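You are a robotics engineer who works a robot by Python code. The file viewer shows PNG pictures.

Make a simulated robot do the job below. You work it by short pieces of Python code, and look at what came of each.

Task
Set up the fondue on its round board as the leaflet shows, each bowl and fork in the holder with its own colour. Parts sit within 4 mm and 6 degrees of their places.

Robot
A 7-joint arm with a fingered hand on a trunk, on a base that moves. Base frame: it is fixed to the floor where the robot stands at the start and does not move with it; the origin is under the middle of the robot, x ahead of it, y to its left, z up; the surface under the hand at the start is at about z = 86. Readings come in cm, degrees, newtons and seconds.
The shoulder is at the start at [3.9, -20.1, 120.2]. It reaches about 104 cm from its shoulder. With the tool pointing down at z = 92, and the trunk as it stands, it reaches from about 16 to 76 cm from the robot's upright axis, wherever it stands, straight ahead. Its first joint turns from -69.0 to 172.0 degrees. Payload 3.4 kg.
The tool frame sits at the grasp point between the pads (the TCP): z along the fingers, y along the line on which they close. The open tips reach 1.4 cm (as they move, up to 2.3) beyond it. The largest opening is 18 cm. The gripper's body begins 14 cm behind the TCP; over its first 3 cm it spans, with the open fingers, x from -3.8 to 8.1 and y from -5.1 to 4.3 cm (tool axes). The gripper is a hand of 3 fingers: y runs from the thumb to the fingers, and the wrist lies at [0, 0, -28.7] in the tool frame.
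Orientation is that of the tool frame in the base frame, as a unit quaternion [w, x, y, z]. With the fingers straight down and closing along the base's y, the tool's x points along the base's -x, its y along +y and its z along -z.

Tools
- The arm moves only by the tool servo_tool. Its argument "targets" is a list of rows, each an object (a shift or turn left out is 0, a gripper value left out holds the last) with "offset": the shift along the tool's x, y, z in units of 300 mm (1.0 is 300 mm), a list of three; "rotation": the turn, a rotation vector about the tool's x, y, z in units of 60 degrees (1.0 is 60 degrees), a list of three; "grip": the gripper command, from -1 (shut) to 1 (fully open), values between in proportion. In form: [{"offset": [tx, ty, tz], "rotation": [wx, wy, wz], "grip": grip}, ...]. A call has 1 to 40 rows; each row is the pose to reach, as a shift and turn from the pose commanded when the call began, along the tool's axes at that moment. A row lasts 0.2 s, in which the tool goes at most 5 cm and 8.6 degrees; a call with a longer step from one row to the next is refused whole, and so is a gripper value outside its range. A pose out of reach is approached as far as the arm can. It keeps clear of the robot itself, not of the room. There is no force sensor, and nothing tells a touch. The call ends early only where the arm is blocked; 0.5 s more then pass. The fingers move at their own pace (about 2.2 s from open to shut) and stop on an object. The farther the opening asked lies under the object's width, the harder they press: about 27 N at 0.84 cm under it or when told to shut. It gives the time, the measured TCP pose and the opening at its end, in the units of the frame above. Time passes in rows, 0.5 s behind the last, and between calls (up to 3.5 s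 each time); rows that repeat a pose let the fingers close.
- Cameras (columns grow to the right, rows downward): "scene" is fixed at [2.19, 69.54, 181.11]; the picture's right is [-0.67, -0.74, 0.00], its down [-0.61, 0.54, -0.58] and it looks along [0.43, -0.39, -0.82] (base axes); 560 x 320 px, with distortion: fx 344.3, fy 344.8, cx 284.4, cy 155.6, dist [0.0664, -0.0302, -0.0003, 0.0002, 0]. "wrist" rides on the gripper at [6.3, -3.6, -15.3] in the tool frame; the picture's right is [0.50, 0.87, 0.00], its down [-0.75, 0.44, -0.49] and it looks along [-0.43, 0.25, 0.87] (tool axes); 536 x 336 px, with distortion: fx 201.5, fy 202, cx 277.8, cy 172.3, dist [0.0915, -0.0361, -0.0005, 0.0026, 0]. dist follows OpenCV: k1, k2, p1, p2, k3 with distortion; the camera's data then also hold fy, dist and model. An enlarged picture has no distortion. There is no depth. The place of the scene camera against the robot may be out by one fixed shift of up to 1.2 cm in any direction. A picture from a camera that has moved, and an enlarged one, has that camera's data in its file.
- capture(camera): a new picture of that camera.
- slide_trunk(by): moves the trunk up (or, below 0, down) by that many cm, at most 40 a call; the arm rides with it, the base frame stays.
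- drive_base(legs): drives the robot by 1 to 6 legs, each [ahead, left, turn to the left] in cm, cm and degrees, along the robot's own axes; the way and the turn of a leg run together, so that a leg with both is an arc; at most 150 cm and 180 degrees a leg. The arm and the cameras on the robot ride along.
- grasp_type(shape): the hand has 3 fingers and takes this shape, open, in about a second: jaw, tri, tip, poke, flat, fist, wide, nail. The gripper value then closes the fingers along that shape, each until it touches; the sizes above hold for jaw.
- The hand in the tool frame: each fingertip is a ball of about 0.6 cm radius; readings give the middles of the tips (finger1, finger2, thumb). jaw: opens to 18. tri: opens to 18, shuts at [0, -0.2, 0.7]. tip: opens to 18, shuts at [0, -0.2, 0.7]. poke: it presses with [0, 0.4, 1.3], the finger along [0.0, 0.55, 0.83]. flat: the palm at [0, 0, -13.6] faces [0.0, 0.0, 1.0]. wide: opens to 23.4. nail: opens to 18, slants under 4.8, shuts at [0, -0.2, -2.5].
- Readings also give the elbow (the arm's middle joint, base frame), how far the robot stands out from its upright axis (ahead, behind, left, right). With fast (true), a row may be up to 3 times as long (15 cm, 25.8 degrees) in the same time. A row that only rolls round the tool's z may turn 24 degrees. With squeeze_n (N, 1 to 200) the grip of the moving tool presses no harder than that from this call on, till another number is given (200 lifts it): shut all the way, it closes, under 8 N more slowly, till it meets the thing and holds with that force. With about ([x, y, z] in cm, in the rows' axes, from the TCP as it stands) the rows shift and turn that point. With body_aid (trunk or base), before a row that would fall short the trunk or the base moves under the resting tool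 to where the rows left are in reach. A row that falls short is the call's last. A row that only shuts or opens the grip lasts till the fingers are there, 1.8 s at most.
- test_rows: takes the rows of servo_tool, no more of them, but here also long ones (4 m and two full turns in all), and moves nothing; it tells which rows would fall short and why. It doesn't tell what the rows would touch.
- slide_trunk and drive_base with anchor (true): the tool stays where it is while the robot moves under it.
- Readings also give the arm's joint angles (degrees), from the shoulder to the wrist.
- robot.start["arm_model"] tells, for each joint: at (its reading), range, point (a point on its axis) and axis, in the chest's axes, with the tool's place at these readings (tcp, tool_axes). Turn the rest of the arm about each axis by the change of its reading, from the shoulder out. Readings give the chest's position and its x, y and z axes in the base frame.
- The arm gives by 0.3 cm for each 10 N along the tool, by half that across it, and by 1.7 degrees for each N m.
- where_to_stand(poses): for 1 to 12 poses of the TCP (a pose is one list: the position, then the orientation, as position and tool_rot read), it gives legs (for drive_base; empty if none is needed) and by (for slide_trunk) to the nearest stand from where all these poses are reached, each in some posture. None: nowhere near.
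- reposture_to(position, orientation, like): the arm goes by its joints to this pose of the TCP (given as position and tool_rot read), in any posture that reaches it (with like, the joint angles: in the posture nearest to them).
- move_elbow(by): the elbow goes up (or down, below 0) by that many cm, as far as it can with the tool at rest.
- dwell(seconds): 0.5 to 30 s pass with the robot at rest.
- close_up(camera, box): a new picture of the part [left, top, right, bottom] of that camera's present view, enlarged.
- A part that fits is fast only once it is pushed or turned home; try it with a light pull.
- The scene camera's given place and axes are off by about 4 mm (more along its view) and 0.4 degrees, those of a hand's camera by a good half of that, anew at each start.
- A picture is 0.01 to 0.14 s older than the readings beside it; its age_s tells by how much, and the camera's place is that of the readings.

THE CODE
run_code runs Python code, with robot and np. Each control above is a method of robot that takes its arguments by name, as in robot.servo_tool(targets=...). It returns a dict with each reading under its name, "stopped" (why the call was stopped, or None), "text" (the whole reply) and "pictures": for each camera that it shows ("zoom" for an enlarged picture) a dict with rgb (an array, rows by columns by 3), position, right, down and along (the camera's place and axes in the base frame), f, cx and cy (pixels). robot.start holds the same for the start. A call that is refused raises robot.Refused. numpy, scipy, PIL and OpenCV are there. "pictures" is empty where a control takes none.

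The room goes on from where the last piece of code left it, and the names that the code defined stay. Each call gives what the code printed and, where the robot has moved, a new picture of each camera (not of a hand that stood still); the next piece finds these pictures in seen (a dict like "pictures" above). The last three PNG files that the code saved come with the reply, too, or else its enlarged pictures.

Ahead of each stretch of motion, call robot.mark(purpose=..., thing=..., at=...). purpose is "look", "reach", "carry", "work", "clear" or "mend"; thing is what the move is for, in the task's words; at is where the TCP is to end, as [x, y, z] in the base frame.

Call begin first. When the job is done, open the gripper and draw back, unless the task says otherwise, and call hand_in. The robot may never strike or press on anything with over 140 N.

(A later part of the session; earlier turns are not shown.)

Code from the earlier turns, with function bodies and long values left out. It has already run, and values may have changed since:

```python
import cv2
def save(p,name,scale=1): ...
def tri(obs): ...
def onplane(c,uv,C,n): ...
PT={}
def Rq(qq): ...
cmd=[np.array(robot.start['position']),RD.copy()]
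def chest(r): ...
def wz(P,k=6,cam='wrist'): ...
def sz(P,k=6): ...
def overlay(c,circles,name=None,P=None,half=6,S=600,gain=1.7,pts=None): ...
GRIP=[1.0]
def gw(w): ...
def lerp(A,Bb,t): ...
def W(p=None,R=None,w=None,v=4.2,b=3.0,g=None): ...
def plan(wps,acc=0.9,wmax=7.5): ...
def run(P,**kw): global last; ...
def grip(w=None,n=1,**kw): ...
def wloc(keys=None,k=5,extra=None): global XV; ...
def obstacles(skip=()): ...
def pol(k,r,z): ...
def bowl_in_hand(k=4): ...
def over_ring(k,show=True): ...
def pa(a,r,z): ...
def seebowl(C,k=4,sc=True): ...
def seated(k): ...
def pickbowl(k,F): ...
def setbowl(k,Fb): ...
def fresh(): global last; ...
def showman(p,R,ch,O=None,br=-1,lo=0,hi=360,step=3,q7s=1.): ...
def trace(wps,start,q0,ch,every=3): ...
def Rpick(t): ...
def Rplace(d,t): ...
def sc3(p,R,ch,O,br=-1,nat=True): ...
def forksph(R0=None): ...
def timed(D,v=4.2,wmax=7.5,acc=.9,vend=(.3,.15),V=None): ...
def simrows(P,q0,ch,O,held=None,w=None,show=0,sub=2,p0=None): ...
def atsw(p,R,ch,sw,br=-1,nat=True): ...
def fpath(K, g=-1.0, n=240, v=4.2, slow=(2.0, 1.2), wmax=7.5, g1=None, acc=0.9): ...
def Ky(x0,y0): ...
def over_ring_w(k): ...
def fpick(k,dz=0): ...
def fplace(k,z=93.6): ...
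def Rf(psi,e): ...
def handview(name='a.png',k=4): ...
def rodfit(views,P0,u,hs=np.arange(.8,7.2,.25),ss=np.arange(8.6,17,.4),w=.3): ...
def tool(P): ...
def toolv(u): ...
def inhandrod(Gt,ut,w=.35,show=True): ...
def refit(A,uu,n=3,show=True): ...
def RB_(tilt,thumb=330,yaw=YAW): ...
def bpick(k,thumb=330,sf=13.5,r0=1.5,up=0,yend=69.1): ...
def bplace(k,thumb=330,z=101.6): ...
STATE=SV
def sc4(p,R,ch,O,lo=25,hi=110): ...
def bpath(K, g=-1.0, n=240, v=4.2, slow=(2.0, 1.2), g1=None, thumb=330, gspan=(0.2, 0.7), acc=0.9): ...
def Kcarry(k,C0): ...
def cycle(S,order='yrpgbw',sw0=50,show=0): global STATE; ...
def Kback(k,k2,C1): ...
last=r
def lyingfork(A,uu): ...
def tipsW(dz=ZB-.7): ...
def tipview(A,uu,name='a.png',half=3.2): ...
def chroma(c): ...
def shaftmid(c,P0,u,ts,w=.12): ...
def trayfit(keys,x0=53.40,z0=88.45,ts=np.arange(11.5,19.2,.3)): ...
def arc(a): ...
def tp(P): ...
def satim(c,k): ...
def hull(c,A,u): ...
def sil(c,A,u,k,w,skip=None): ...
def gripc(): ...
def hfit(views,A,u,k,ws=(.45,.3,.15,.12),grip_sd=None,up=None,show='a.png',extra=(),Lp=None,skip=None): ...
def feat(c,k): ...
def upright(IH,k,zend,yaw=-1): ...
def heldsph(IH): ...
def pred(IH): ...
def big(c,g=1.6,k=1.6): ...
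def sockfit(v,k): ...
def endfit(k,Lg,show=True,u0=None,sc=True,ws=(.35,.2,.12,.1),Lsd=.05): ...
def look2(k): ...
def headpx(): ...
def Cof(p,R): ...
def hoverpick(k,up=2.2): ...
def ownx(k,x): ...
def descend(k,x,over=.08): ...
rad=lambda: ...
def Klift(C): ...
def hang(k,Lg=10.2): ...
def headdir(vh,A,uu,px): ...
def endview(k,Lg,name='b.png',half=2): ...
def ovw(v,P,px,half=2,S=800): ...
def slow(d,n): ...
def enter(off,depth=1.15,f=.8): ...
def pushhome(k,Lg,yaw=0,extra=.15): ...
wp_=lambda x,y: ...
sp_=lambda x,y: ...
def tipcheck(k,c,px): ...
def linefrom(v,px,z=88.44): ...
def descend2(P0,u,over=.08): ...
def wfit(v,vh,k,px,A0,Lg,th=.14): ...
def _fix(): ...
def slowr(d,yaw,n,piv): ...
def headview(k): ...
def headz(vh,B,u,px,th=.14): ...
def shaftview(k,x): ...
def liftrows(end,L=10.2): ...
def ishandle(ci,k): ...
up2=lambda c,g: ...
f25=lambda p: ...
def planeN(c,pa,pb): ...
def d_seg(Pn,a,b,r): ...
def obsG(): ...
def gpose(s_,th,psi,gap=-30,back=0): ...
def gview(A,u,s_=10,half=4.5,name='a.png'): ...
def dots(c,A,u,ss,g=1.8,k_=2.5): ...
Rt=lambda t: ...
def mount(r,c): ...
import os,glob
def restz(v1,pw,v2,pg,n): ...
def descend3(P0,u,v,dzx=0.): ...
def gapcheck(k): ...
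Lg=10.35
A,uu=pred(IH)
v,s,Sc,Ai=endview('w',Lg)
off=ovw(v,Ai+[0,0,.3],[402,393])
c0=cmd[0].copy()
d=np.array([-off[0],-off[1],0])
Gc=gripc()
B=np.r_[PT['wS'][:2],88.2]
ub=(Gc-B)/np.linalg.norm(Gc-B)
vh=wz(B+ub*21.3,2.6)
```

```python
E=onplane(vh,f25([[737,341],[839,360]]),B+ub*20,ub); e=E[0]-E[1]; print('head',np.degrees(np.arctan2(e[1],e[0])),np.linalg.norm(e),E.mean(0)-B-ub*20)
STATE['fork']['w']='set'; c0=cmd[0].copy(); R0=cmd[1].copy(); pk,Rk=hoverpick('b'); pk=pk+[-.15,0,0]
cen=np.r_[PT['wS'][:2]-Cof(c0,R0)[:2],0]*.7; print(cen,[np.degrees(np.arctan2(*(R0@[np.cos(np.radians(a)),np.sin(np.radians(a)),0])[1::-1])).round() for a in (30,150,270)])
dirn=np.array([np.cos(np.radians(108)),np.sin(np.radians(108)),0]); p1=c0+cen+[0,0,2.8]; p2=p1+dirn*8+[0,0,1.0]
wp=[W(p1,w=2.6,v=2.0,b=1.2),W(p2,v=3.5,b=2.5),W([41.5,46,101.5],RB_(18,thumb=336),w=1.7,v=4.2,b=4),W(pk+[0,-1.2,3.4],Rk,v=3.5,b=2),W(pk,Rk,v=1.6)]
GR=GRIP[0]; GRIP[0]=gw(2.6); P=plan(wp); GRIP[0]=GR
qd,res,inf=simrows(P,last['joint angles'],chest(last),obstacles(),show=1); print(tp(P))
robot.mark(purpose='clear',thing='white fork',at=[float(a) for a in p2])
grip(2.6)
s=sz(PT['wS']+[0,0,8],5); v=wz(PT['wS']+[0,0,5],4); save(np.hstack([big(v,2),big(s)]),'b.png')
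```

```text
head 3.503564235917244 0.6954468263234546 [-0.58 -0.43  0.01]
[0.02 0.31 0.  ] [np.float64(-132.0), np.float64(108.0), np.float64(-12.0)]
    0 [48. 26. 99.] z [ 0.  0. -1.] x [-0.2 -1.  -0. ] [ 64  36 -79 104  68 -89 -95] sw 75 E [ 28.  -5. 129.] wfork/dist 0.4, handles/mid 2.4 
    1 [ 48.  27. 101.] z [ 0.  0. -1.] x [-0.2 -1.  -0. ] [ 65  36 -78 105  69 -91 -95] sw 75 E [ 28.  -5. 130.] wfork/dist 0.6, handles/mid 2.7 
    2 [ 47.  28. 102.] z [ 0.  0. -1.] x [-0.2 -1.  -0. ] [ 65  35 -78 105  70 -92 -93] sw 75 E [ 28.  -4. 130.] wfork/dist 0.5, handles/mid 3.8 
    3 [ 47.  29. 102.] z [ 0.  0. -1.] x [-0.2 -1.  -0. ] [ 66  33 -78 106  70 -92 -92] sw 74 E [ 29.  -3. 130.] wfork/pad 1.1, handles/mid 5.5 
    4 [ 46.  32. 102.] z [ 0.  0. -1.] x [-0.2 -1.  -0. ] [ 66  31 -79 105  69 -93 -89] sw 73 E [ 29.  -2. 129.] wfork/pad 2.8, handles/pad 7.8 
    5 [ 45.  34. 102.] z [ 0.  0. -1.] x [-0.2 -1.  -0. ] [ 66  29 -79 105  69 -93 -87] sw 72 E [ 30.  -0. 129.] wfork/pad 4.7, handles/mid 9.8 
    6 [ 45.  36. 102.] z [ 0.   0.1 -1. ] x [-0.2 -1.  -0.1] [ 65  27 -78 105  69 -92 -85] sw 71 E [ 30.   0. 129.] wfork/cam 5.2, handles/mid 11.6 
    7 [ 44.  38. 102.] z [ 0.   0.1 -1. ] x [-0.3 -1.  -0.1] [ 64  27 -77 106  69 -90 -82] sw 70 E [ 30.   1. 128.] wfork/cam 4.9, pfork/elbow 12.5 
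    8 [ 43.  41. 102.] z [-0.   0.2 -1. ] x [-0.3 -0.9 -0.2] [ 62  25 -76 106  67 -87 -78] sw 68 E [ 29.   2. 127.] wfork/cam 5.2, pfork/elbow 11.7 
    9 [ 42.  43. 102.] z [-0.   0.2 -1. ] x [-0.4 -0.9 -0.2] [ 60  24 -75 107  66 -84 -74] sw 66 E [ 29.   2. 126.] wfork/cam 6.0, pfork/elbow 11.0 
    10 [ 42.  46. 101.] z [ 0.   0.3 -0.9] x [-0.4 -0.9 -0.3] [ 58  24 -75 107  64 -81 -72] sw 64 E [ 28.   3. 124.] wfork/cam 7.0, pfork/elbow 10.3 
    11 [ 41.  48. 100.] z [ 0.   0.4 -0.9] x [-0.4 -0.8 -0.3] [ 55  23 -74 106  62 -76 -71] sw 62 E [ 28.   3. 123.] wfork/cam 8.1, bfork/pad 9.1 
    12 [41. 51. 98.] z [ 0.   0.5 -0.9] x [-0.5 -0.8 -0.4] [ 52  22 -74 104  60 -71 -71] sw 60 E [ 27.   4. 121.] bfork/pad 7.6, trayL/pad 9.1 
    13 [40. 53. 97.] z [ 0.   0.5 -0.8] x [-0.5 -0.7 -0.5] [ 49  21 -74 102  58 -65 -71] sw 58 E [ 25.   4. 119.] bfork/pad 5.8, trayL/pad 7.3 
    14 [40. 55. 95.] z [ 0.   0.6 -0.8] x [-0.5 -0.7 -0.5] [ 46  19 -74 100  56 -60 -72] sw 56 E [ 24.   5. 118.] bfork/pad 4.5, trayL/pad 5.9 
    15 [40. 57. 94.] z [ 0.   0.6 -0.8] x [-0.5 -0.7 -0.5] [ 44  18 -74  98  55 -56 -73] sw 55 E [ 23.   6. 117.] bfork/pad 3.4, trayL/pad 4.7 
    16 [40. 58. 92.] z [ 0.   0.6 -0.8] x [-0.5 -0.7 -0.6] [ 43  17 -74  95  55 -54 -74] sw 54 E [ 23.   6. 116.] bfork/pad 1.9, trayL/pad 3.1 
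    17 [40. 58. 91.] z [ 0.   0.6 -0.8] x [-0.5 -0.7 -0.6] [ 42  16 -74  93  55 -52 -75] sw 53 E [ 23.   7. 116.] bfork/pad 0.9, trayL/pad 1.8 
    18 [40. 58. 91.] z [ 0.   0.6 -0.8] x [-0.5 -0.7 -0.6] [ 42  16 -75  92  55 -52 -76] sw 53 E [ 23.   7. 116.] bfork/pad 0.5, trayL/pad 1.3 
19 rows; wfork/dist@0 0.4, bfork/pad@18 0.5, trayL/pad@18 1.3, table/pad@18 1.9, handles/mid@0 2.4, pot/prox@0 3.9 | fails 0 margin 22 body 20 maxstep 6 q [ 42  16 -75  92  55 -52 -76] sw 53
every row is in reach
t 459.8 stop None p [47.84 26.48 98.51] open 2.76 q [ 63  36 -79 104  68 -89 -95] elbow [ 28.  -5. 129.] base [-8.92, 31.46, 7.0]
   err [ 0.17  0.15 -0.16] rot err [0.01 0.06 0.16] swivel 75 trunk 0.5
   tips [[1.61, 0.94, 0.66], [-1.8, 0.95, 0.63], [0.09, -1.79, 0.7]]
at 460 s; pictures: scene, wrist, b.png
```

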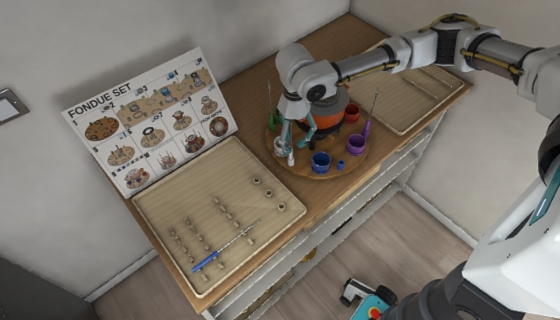

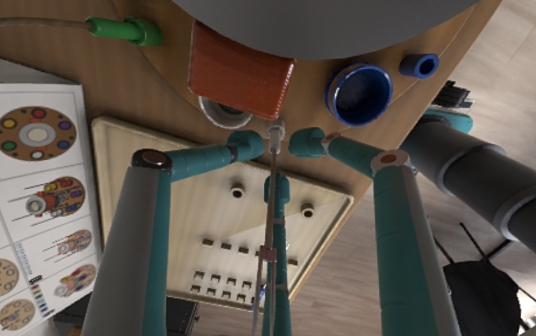

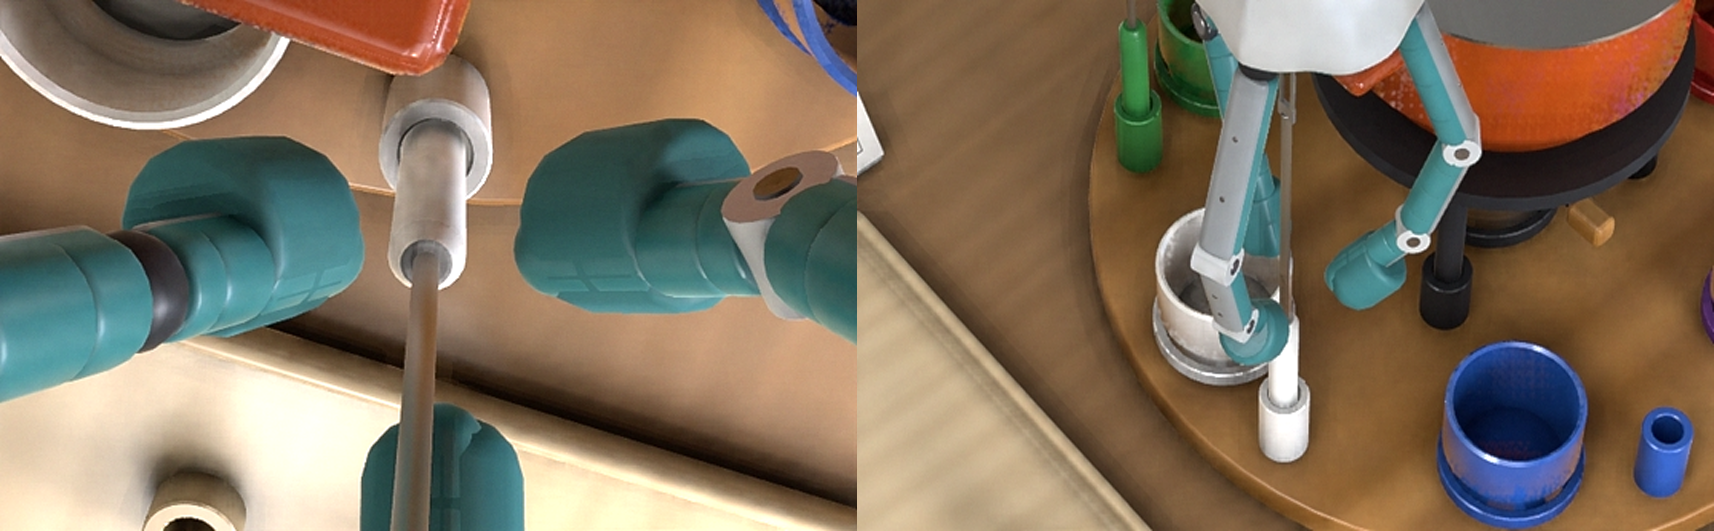

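```python
wp[0]['p']=p1+[.2,.06,0]; wp[1]['p']=p2+[.2,.06,0]; P=plan(wp)
robot.mark(purpose='reach',thing='blue fork',at=[float(a) for a in pk])
run(P)
x=np.array([-.15,0,0,0]); v=shaftview('b',x)
v1=wz([46.35,52.4,87.8],6); v2=wz([36.1,52.7,87.8],6)
save(np.hstack([cv2.resize(np.clip(a['rgb']*1.8,0,255).astype(np.uint8),None,fx=1.5,fy=1.5,interpolation=cv2.INTER_CUBIC) for a in (v1,v2)]),'b.png')
s=sz(PT['wS']+[0,0,10],4); save(big(s,1.5,2),'c.png'); print(mount(last,v),rad())
```

```text
t 464.1 stop None p [39.54 58.38 90.9 ] open 1.77 q [ 42  16 -74  93  54 -52 -75] elbow [ 22.   7. 116.] base [-8.92, 31.46, 7.0]
   err [0.01 0.08 0.2 ] rot err [0.11 0.1  0.05] swivel 53 trunk 0.5
[  6.39  -3.59 -15.36] [1.5, 1.48, 1.48]
at 464 s; pictures: scene, wrist, a.png, b.png, c.png
```

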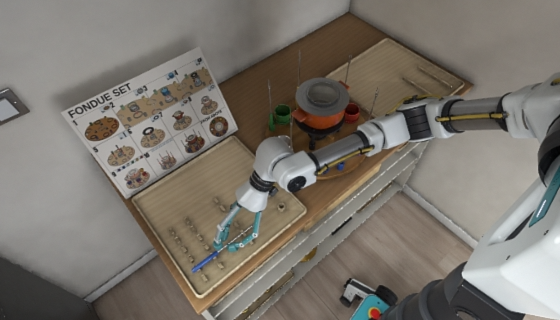

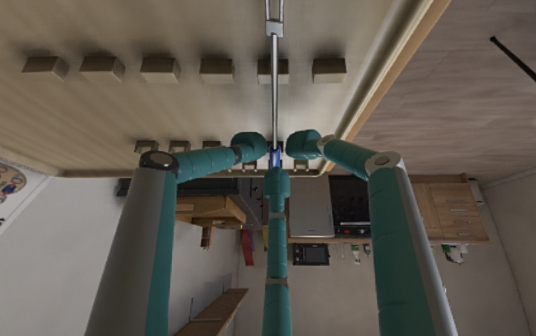

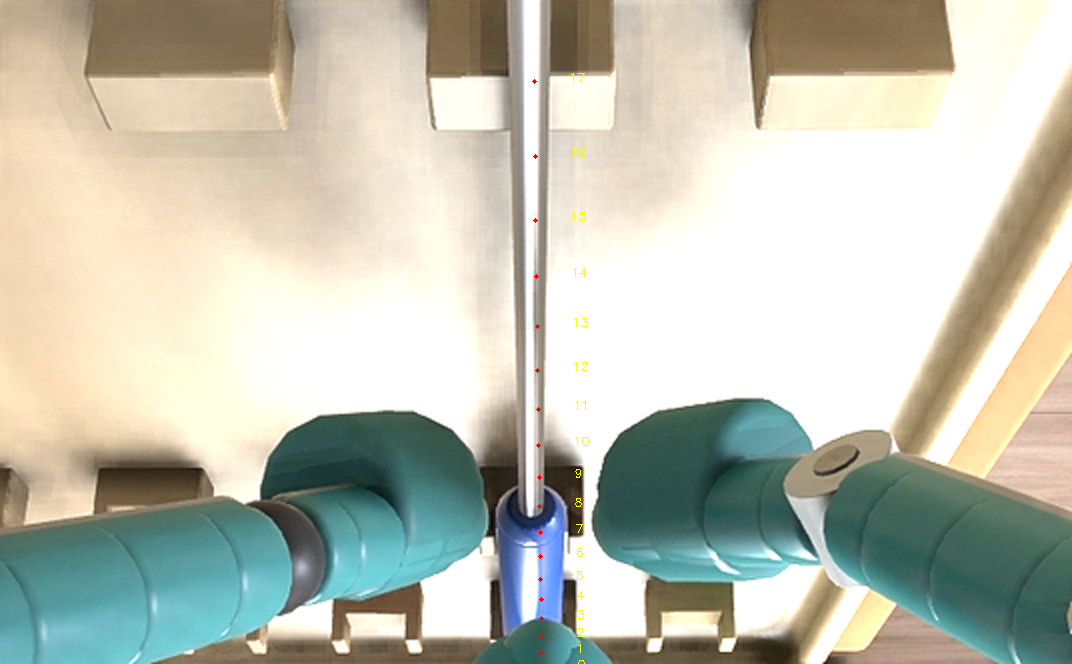

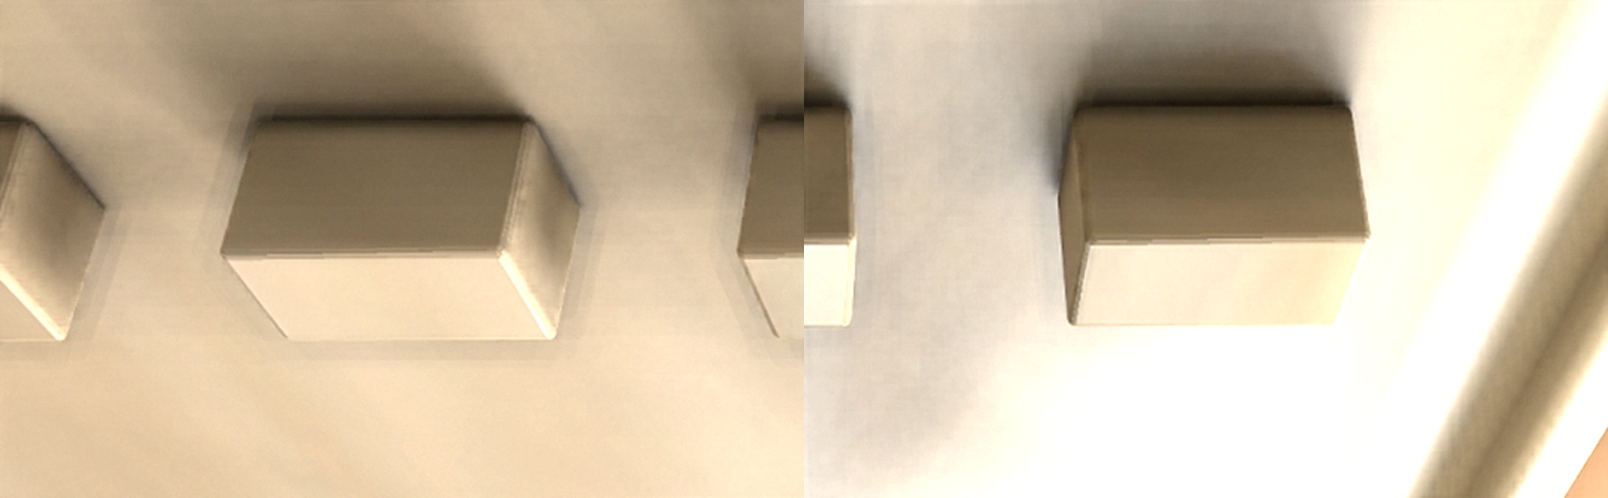

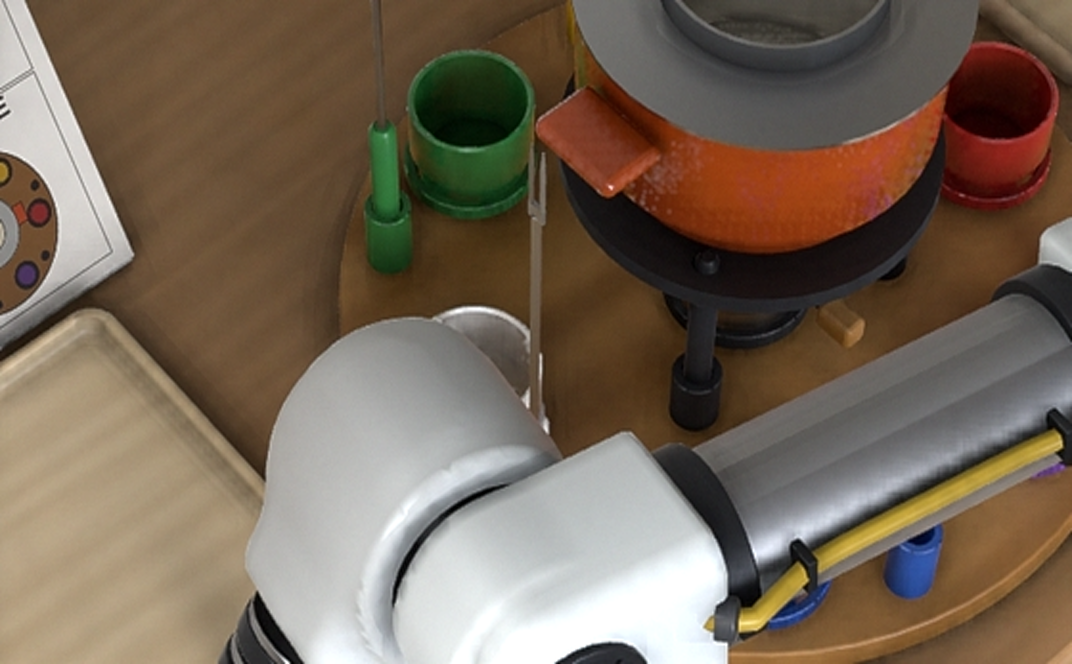

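```python
pw=np.array([[222,255],[503,252],[289,339],[553,339]])/1.5-.17; pg=(np.array([[1088,241],[1369,237],[1072,324],[1336,323]])-[804,0])/1.5-.17
zr=restz(v1,pw,v2,pg,3)
P0,u=linefrom(v,[[531,505],[531,446],[531,370],[530,276],[530,152],[529,20]],z=zr+.2); print(P0,u)
descend3(P0,u,v,dzx=.1); C,va,v1,v2=gapcheck('b'); os.remove('c.png')
```

```text
rest top z 88.19 [46.34 52.45 88.19] [36.1  52.64 88.19]
[39.88 69.05 88.39] [-0.03 -1.    0.  ]
shift 0.15 dz -2.13
t 465.1 stop None p [39.56 58.41 88.66] open 1.77 q [ 41  15 -75  90  54 -50 -78] elbow [ 22.   8. 115.] base [-8.92, 31.46, 7.0]
   err [-0.12  0.11  0.09] rot err [0.11 0.1  0.05] swivel 53 trunk 0.5
C by camera [39.53 58.53 88.38]
at 465 s; pictures: scene, wrist, a.png, b.png
```

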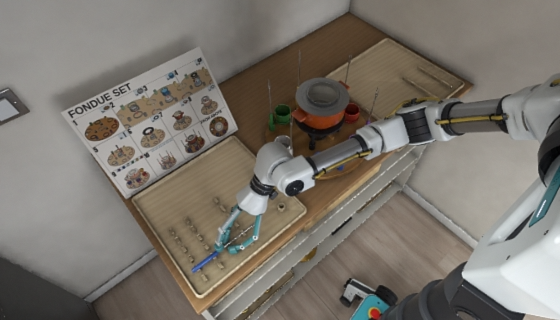

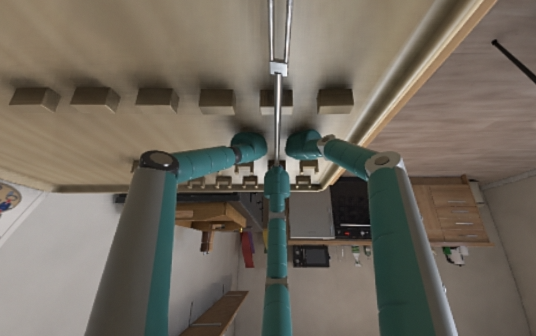

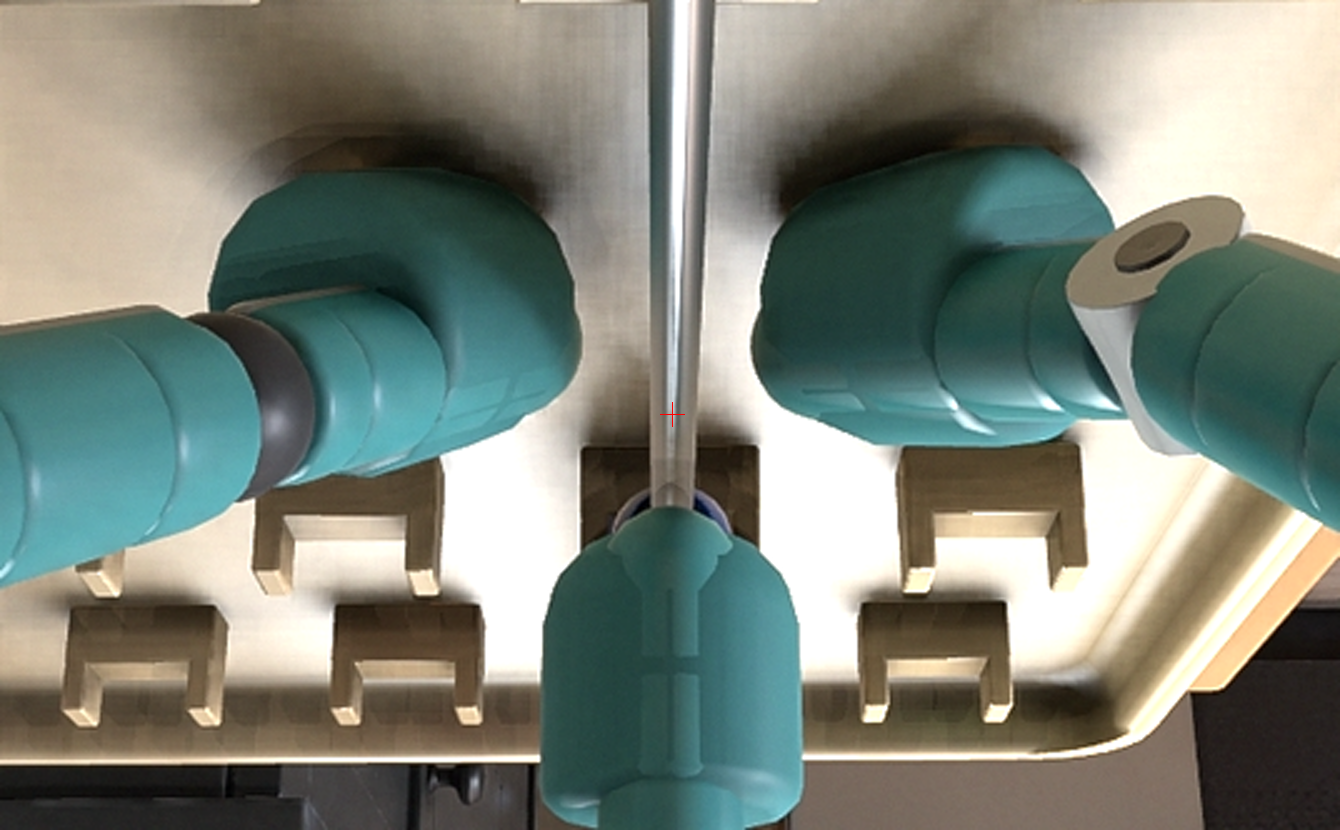

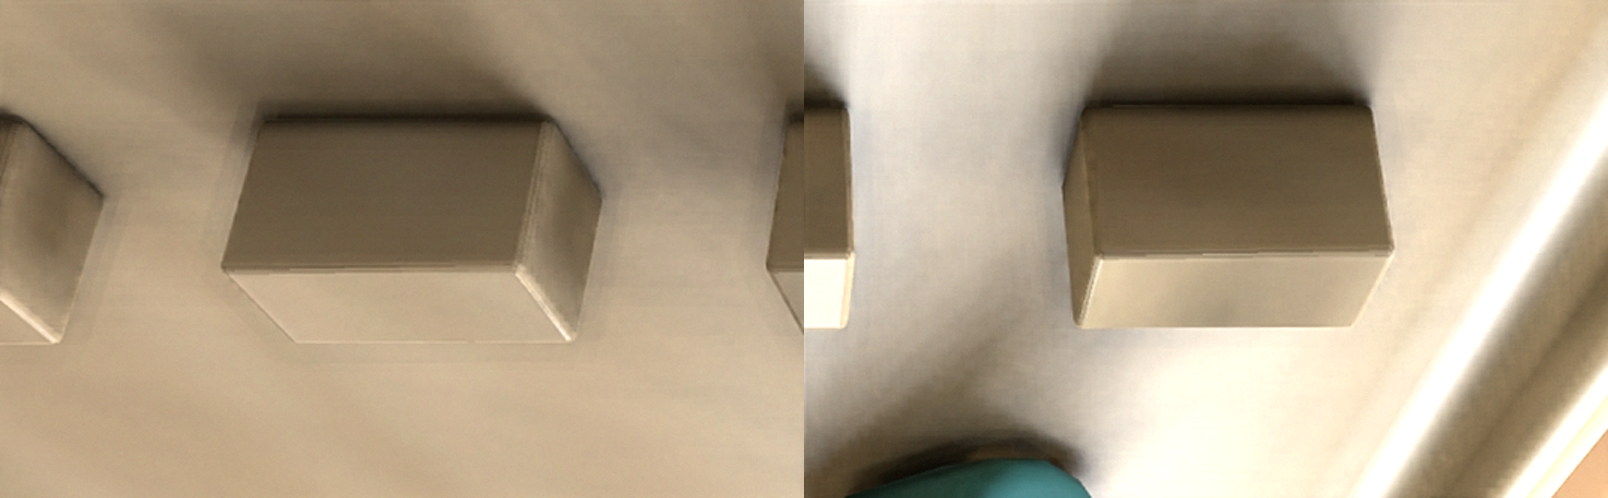

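```python
r=grip(squeeze_n=3); print(rad()); va=wz(C,6); s=sz(C,6); save(np.hstack([overlay(c,[(C,.01)],P=C,half=2.6,S=700,gain=1.8) for c in (va,s)]),'a.png')
STATE['fork']['b']='hand'; P=liftrows([38.5,44,104.0],L=10.5); t=tp(P); print(t)
qd,res,inf=simrows(P,last['joint angles'],chest(last),obstacles(),None,.3)
```

```text
t 466.3 stop None p [39.7  58.25 88.7 ] open 0.4 q [ 41  15 -75  90  54 -50 -78] elbow [ 22.   8. 115.] base [-8.92, 31.46, 7.0]
   err [ 0.02 -0.05  0.13] rot err [0.26 0.06 0.03] swivel 53 trunk 0.5
   tips [[0.69, 0.5, 0.69], [-0.76, 0.36, 0.71], [-0.06, -0.6, 0.67]]
[0.85, 0.84, 0.6]
every row is in reach
17 rows; trayL/pad@0 -0.3, table/pad@0 0.3, wfork/wrist@0 10.1, pfork/elbow@5 11.3, pot/fore@0 13.5, board/cam@0 15.2 | fails 0 margin 15 body 18 maxstep 8 q [  63   17  -76  108   67 -100  -57] sw 65
at 466 s; pictures: scene, wrist, a.png
```

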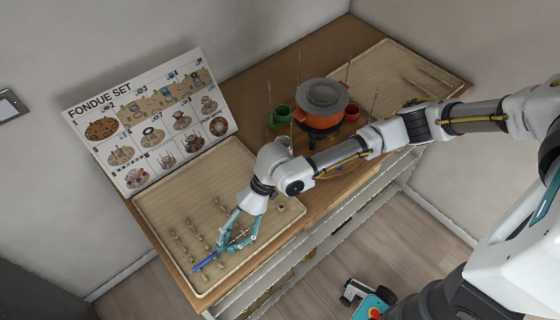

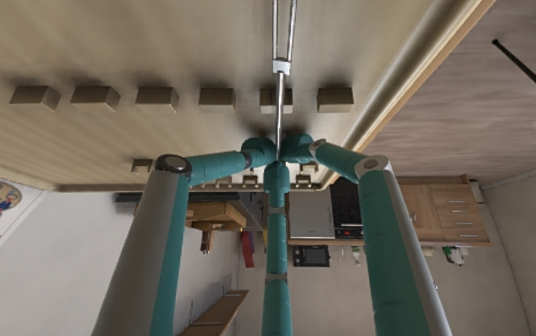

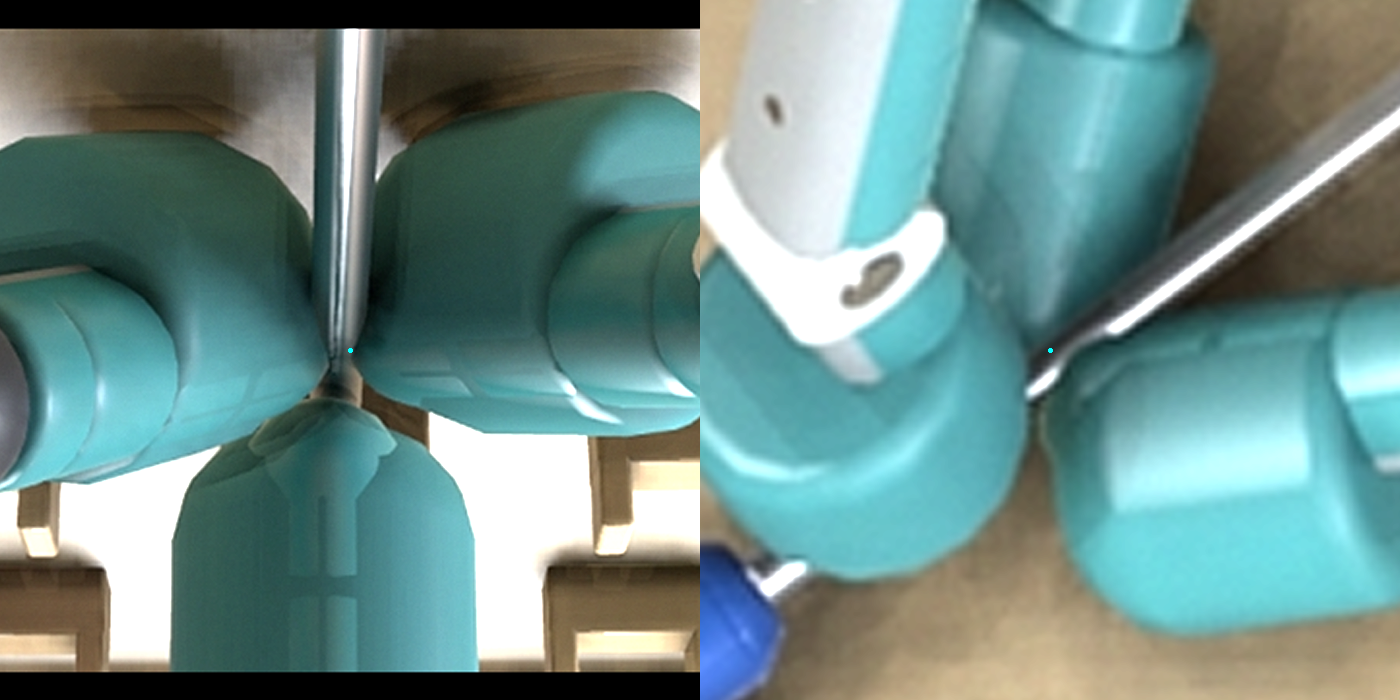

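```python
robot.mark(purpose='carry',thing='blue fork',at=[38.5,44,104.0])
run(P[:5]); print(rad())
Cc=Cof(np.array(last['position']),Rq(last['tool_rot'])); va=wz(Cc,6); s=sz(Cc,6); save(np.hstack([overlay(va,[(Cc,.01)],P=Cc,half=2.6,S=700,gain=1.8),overlay(s,[(Cc,.01)],P=Cc+[0,3,-1],half=8,S=700,gain=1.6)]),'a.png')
```

```text
t 467.9 stop None p [39.75 59.58 93.15] open 0.31 q [ 44  14 -74  94  54 -55 -73] elbow [ 23.   8. 116.] base [-8.92, 31.46, 7.0]
   err [ 0.07  0.14 -0.18] rot err [ 0.08  0.12 -0.01] swivel 52 trunk 0.5
[0.77, 0.76, 0.6]
at 468 s; pictures: scene, wrist, a.png
```

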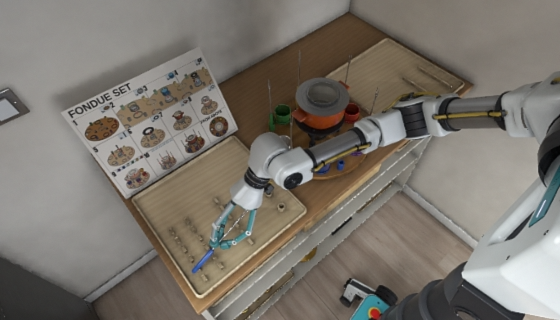

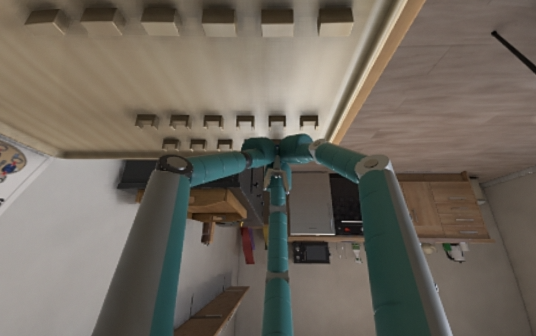

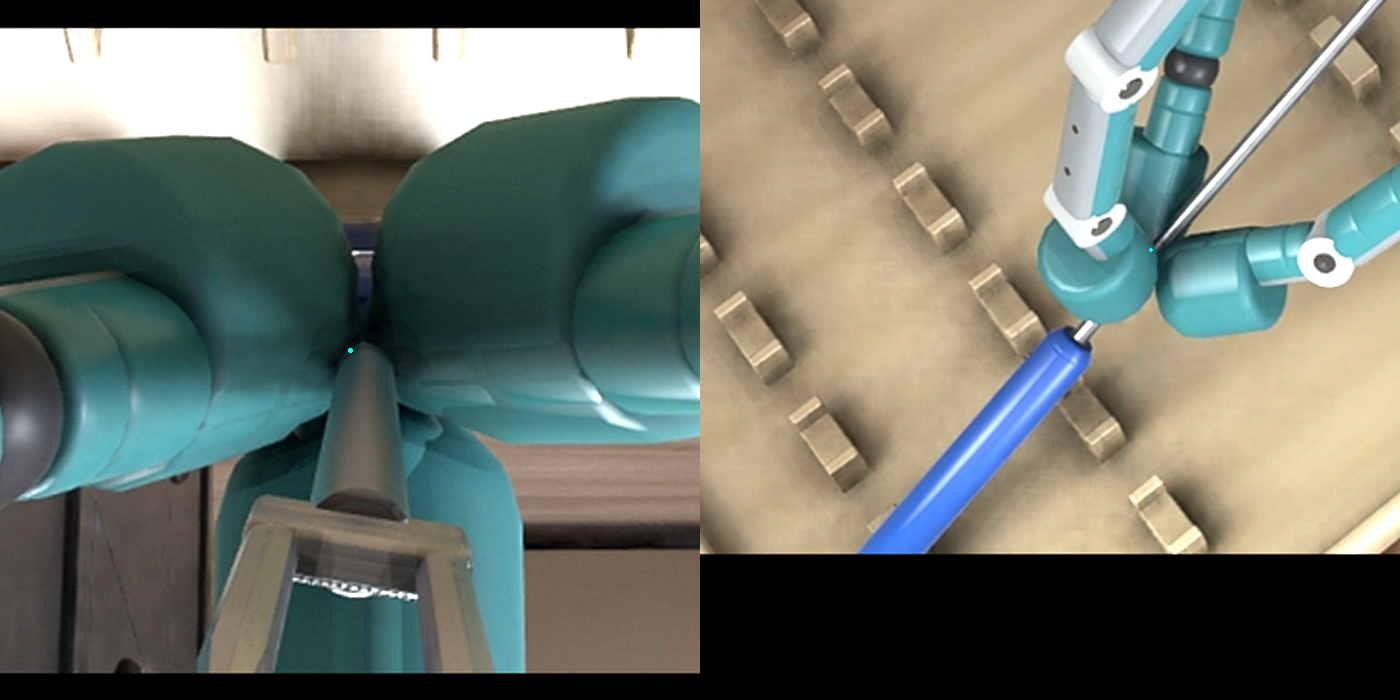

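```python
run([lerp(P[4],P[5],.35)]+P[5:]); print(rad()); A,uu,vh=hang('b',10.5)
```

```text
t 470.8 stop None p [ 38.43  44.12 104.14] open 0.0 q [  63   17  -77  109   66 -100  -56] elbow [ 30.   8. 127.] base [-8.92, 31.45, 7.0]
   err [-0.07  0.14 -0.21] rot err [ 0.03 -0.24  0.  ] swivel 65 trunk 0.5
[0.51, 0.59, 0.24]
Traceback (most recent call last):
  File "code202", line 12, in hang
    A,u=hfit([v,s],A,u,k,ws=(.6,.45,.3,.15,.12),grip_sd=.3); vh=wz(A+u*19.8,3.5)
        ~~~~^^^^^^^^^^^^^^^^^^^^^^^^^^^^^^^^^^^^^^^^^^^^^^^
  File "code186", line 48, in hfit
    s=least_squares(g,np.zeros(5),diff_step=1e-3,x_scale=[1,1,1,.1,.1]); res=f(s.x); A,u=un(s.x)
  File "code186", line 43, in g
    a,v=un(p); r=f(p); r=np.sign(r)*np.sqrt(np.log1p(r**2))*.5; o=[r,p*.3]
                 ~^^^
  File "code186", line 41, in f
    return np.concatenate(r)
           ~~~~~~~~~~~~~~^^^
ValueError: need at least one array to concatenate
at 471 s; pictures: scene, wrist, 1807_zoom.png, 1808_zoom.png
```

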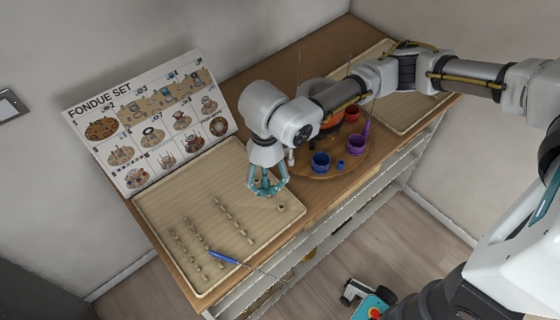

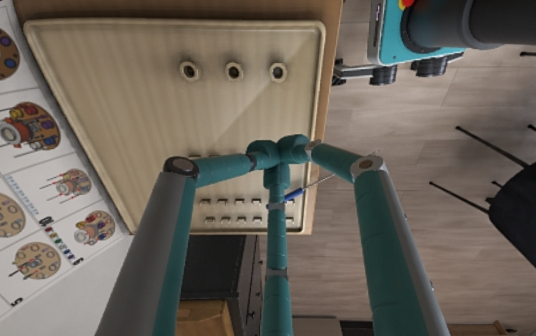

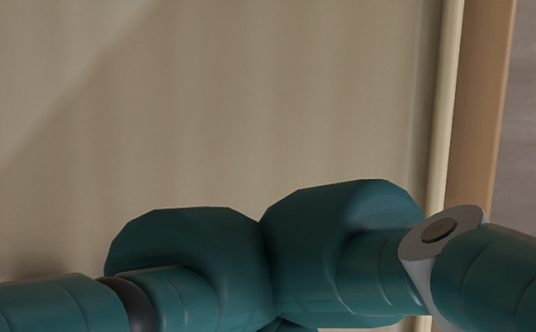

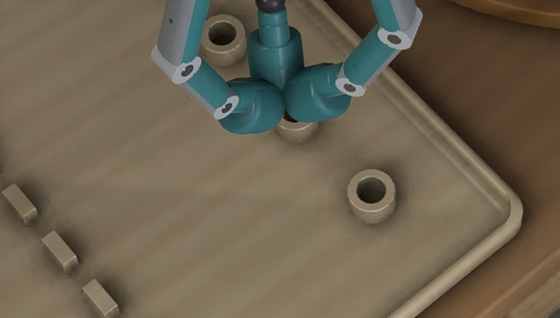

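```python
s1=sz([34,60,88.5],4.5); save(up2(s1,1.6),'a.png'); w1=wz([33,61,88.5],3); save(up2(w1,1.8),'b.png')
s2=sz([38,63,88.5],6); save(up2(s2,1.6),'c.png')
```

```text
at 471 s; pictures: a.png, b.png, c.png
```

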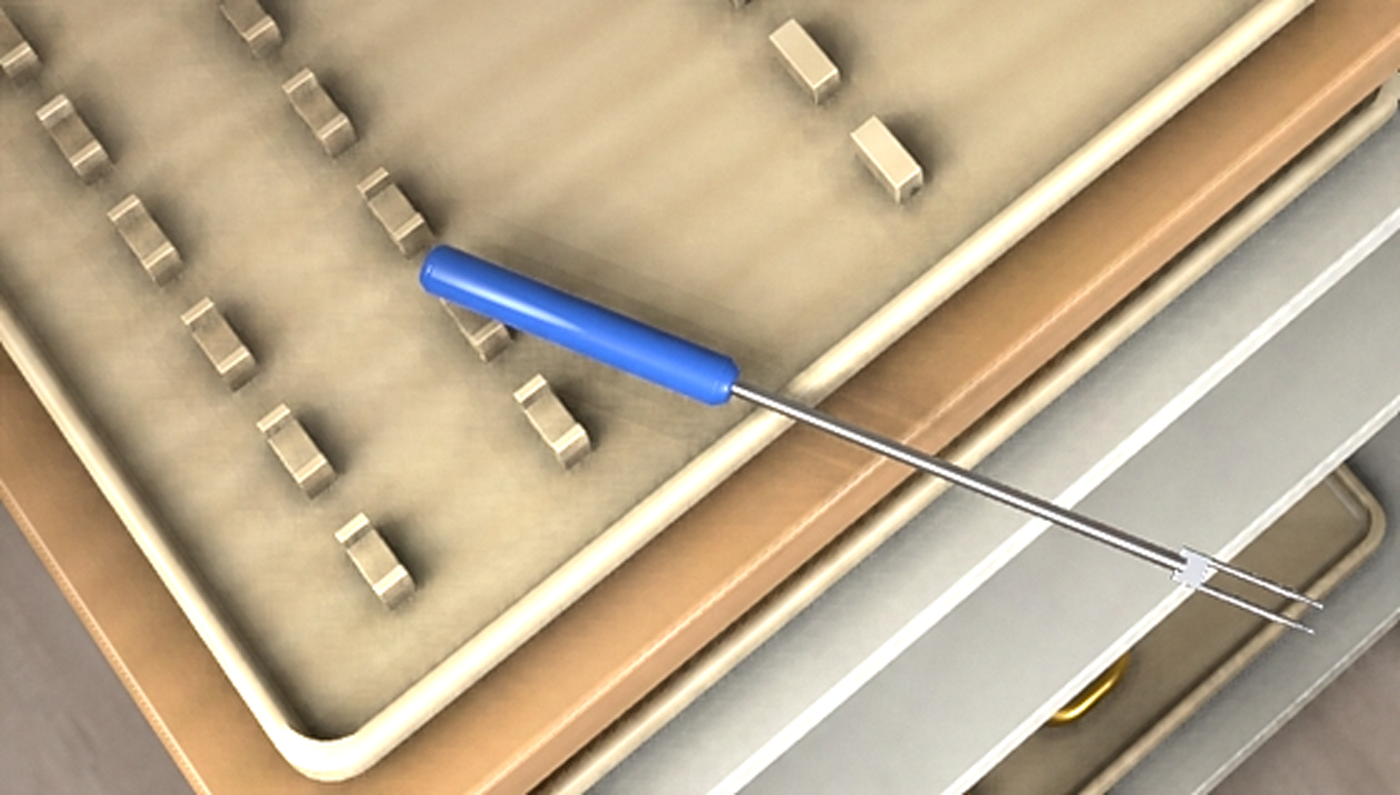

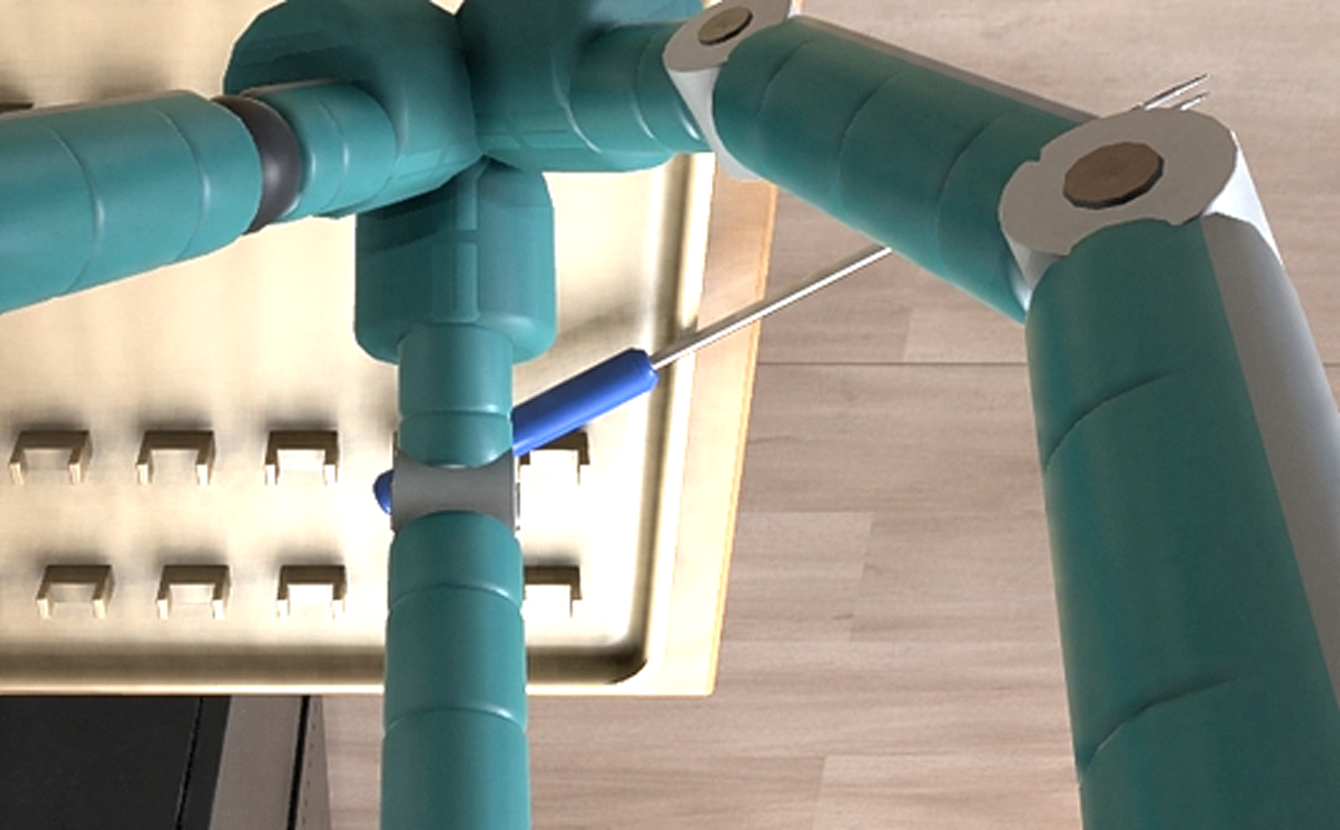

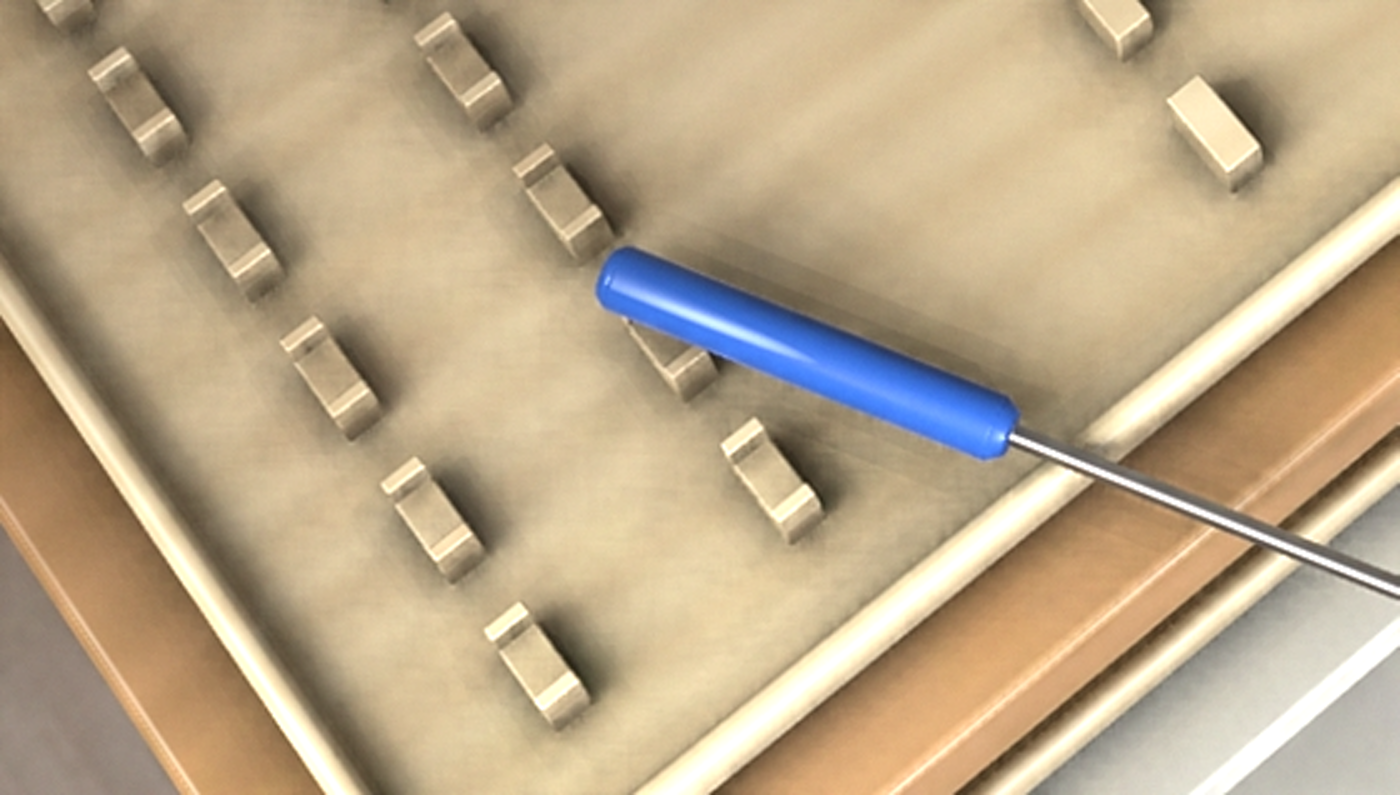

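```python
wloc(['bS','wS']) if False else None
Tp,res=tri([(s1,f25([1323,607])),(w1,f25([1207,76]))]); Tq,res2=tri([(s1,f25([1313,631])),(w1,f25([1208,94]))]); print(Tp,res,Tq,res2)
Hh,res=tri([(s1,f25([733,388])),(w1,f25([652,364]))]); print('handle top',Hh,res)
Tm=(Tp+Tq)/2; ub=(Tm-Hh)/np.linalg.norm(Tm-Hh); print(np.linalg.norm(Tm-Hh),ub,'azim',np.degrees(np.arctan2(ub[1],ub[0])),'elev',np.degrees(np.arcsin(ub[2])))
AB,UB=hfit([s2,w1],Hh-ub*8,ub,'b',ws=(.3,.2,.12),up=(ub,.01)); print(AB,UB,AB+UB*8,AB+UB*22.8)
Z=np.array([0,0,1.])
for nm,px_,z in(('rim top',[[500,632],[900,322],[1200,82]],88.35),('table edge',[[700,600],[1000,380],[1300,140]],86.55)):
    print(nm,onplane(s1,f25(px_),np.array([0,0,z]),Z))
print('rim',tri([(s1,f25([790,410])),(w1,f25([690,345]))]))
```

```text
[20.93 51.99 87.13] [np.float64(0.07390638934280426), np.float64(0.07390638934281624)] [20.72 52.51 87.01] [np.float64(0.08839867676388928), np.float64(0.08839867676388113)]
handle top [33.79 59.22 88.45] [np.float64(0.0556879800468605), np.float64(0.055687980046864156)]
14.787140949708544 [-0.88 -0.47 -0.09] azim -151.7186461675309 elev -5.363125256036613
end [40.86 62.99 89.23] tilt deg [-50.26 -26.96] pts [178, 108] med 0.024 
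[40.86 62.99 89.23] [-0.88 -0.47 -0.1 ] [33.84 59.23 88.46] [20.86 52.26 87.05]
rim top [[32.85 66.6  88.35]
 [32.36 55.23 88.35]
 [32.11 45.87 88.35]]
table edge [[30.9  62.61 86.55]
 [30.21 54.04 86.55]
 [29.85 44.55 86.55]]
rim (array([32.68, 58.61, 88.33]), [np.float64(0.2473407907402636), np.float64(0.24734079074025847)])
at 471 s; pictures: a.png
```

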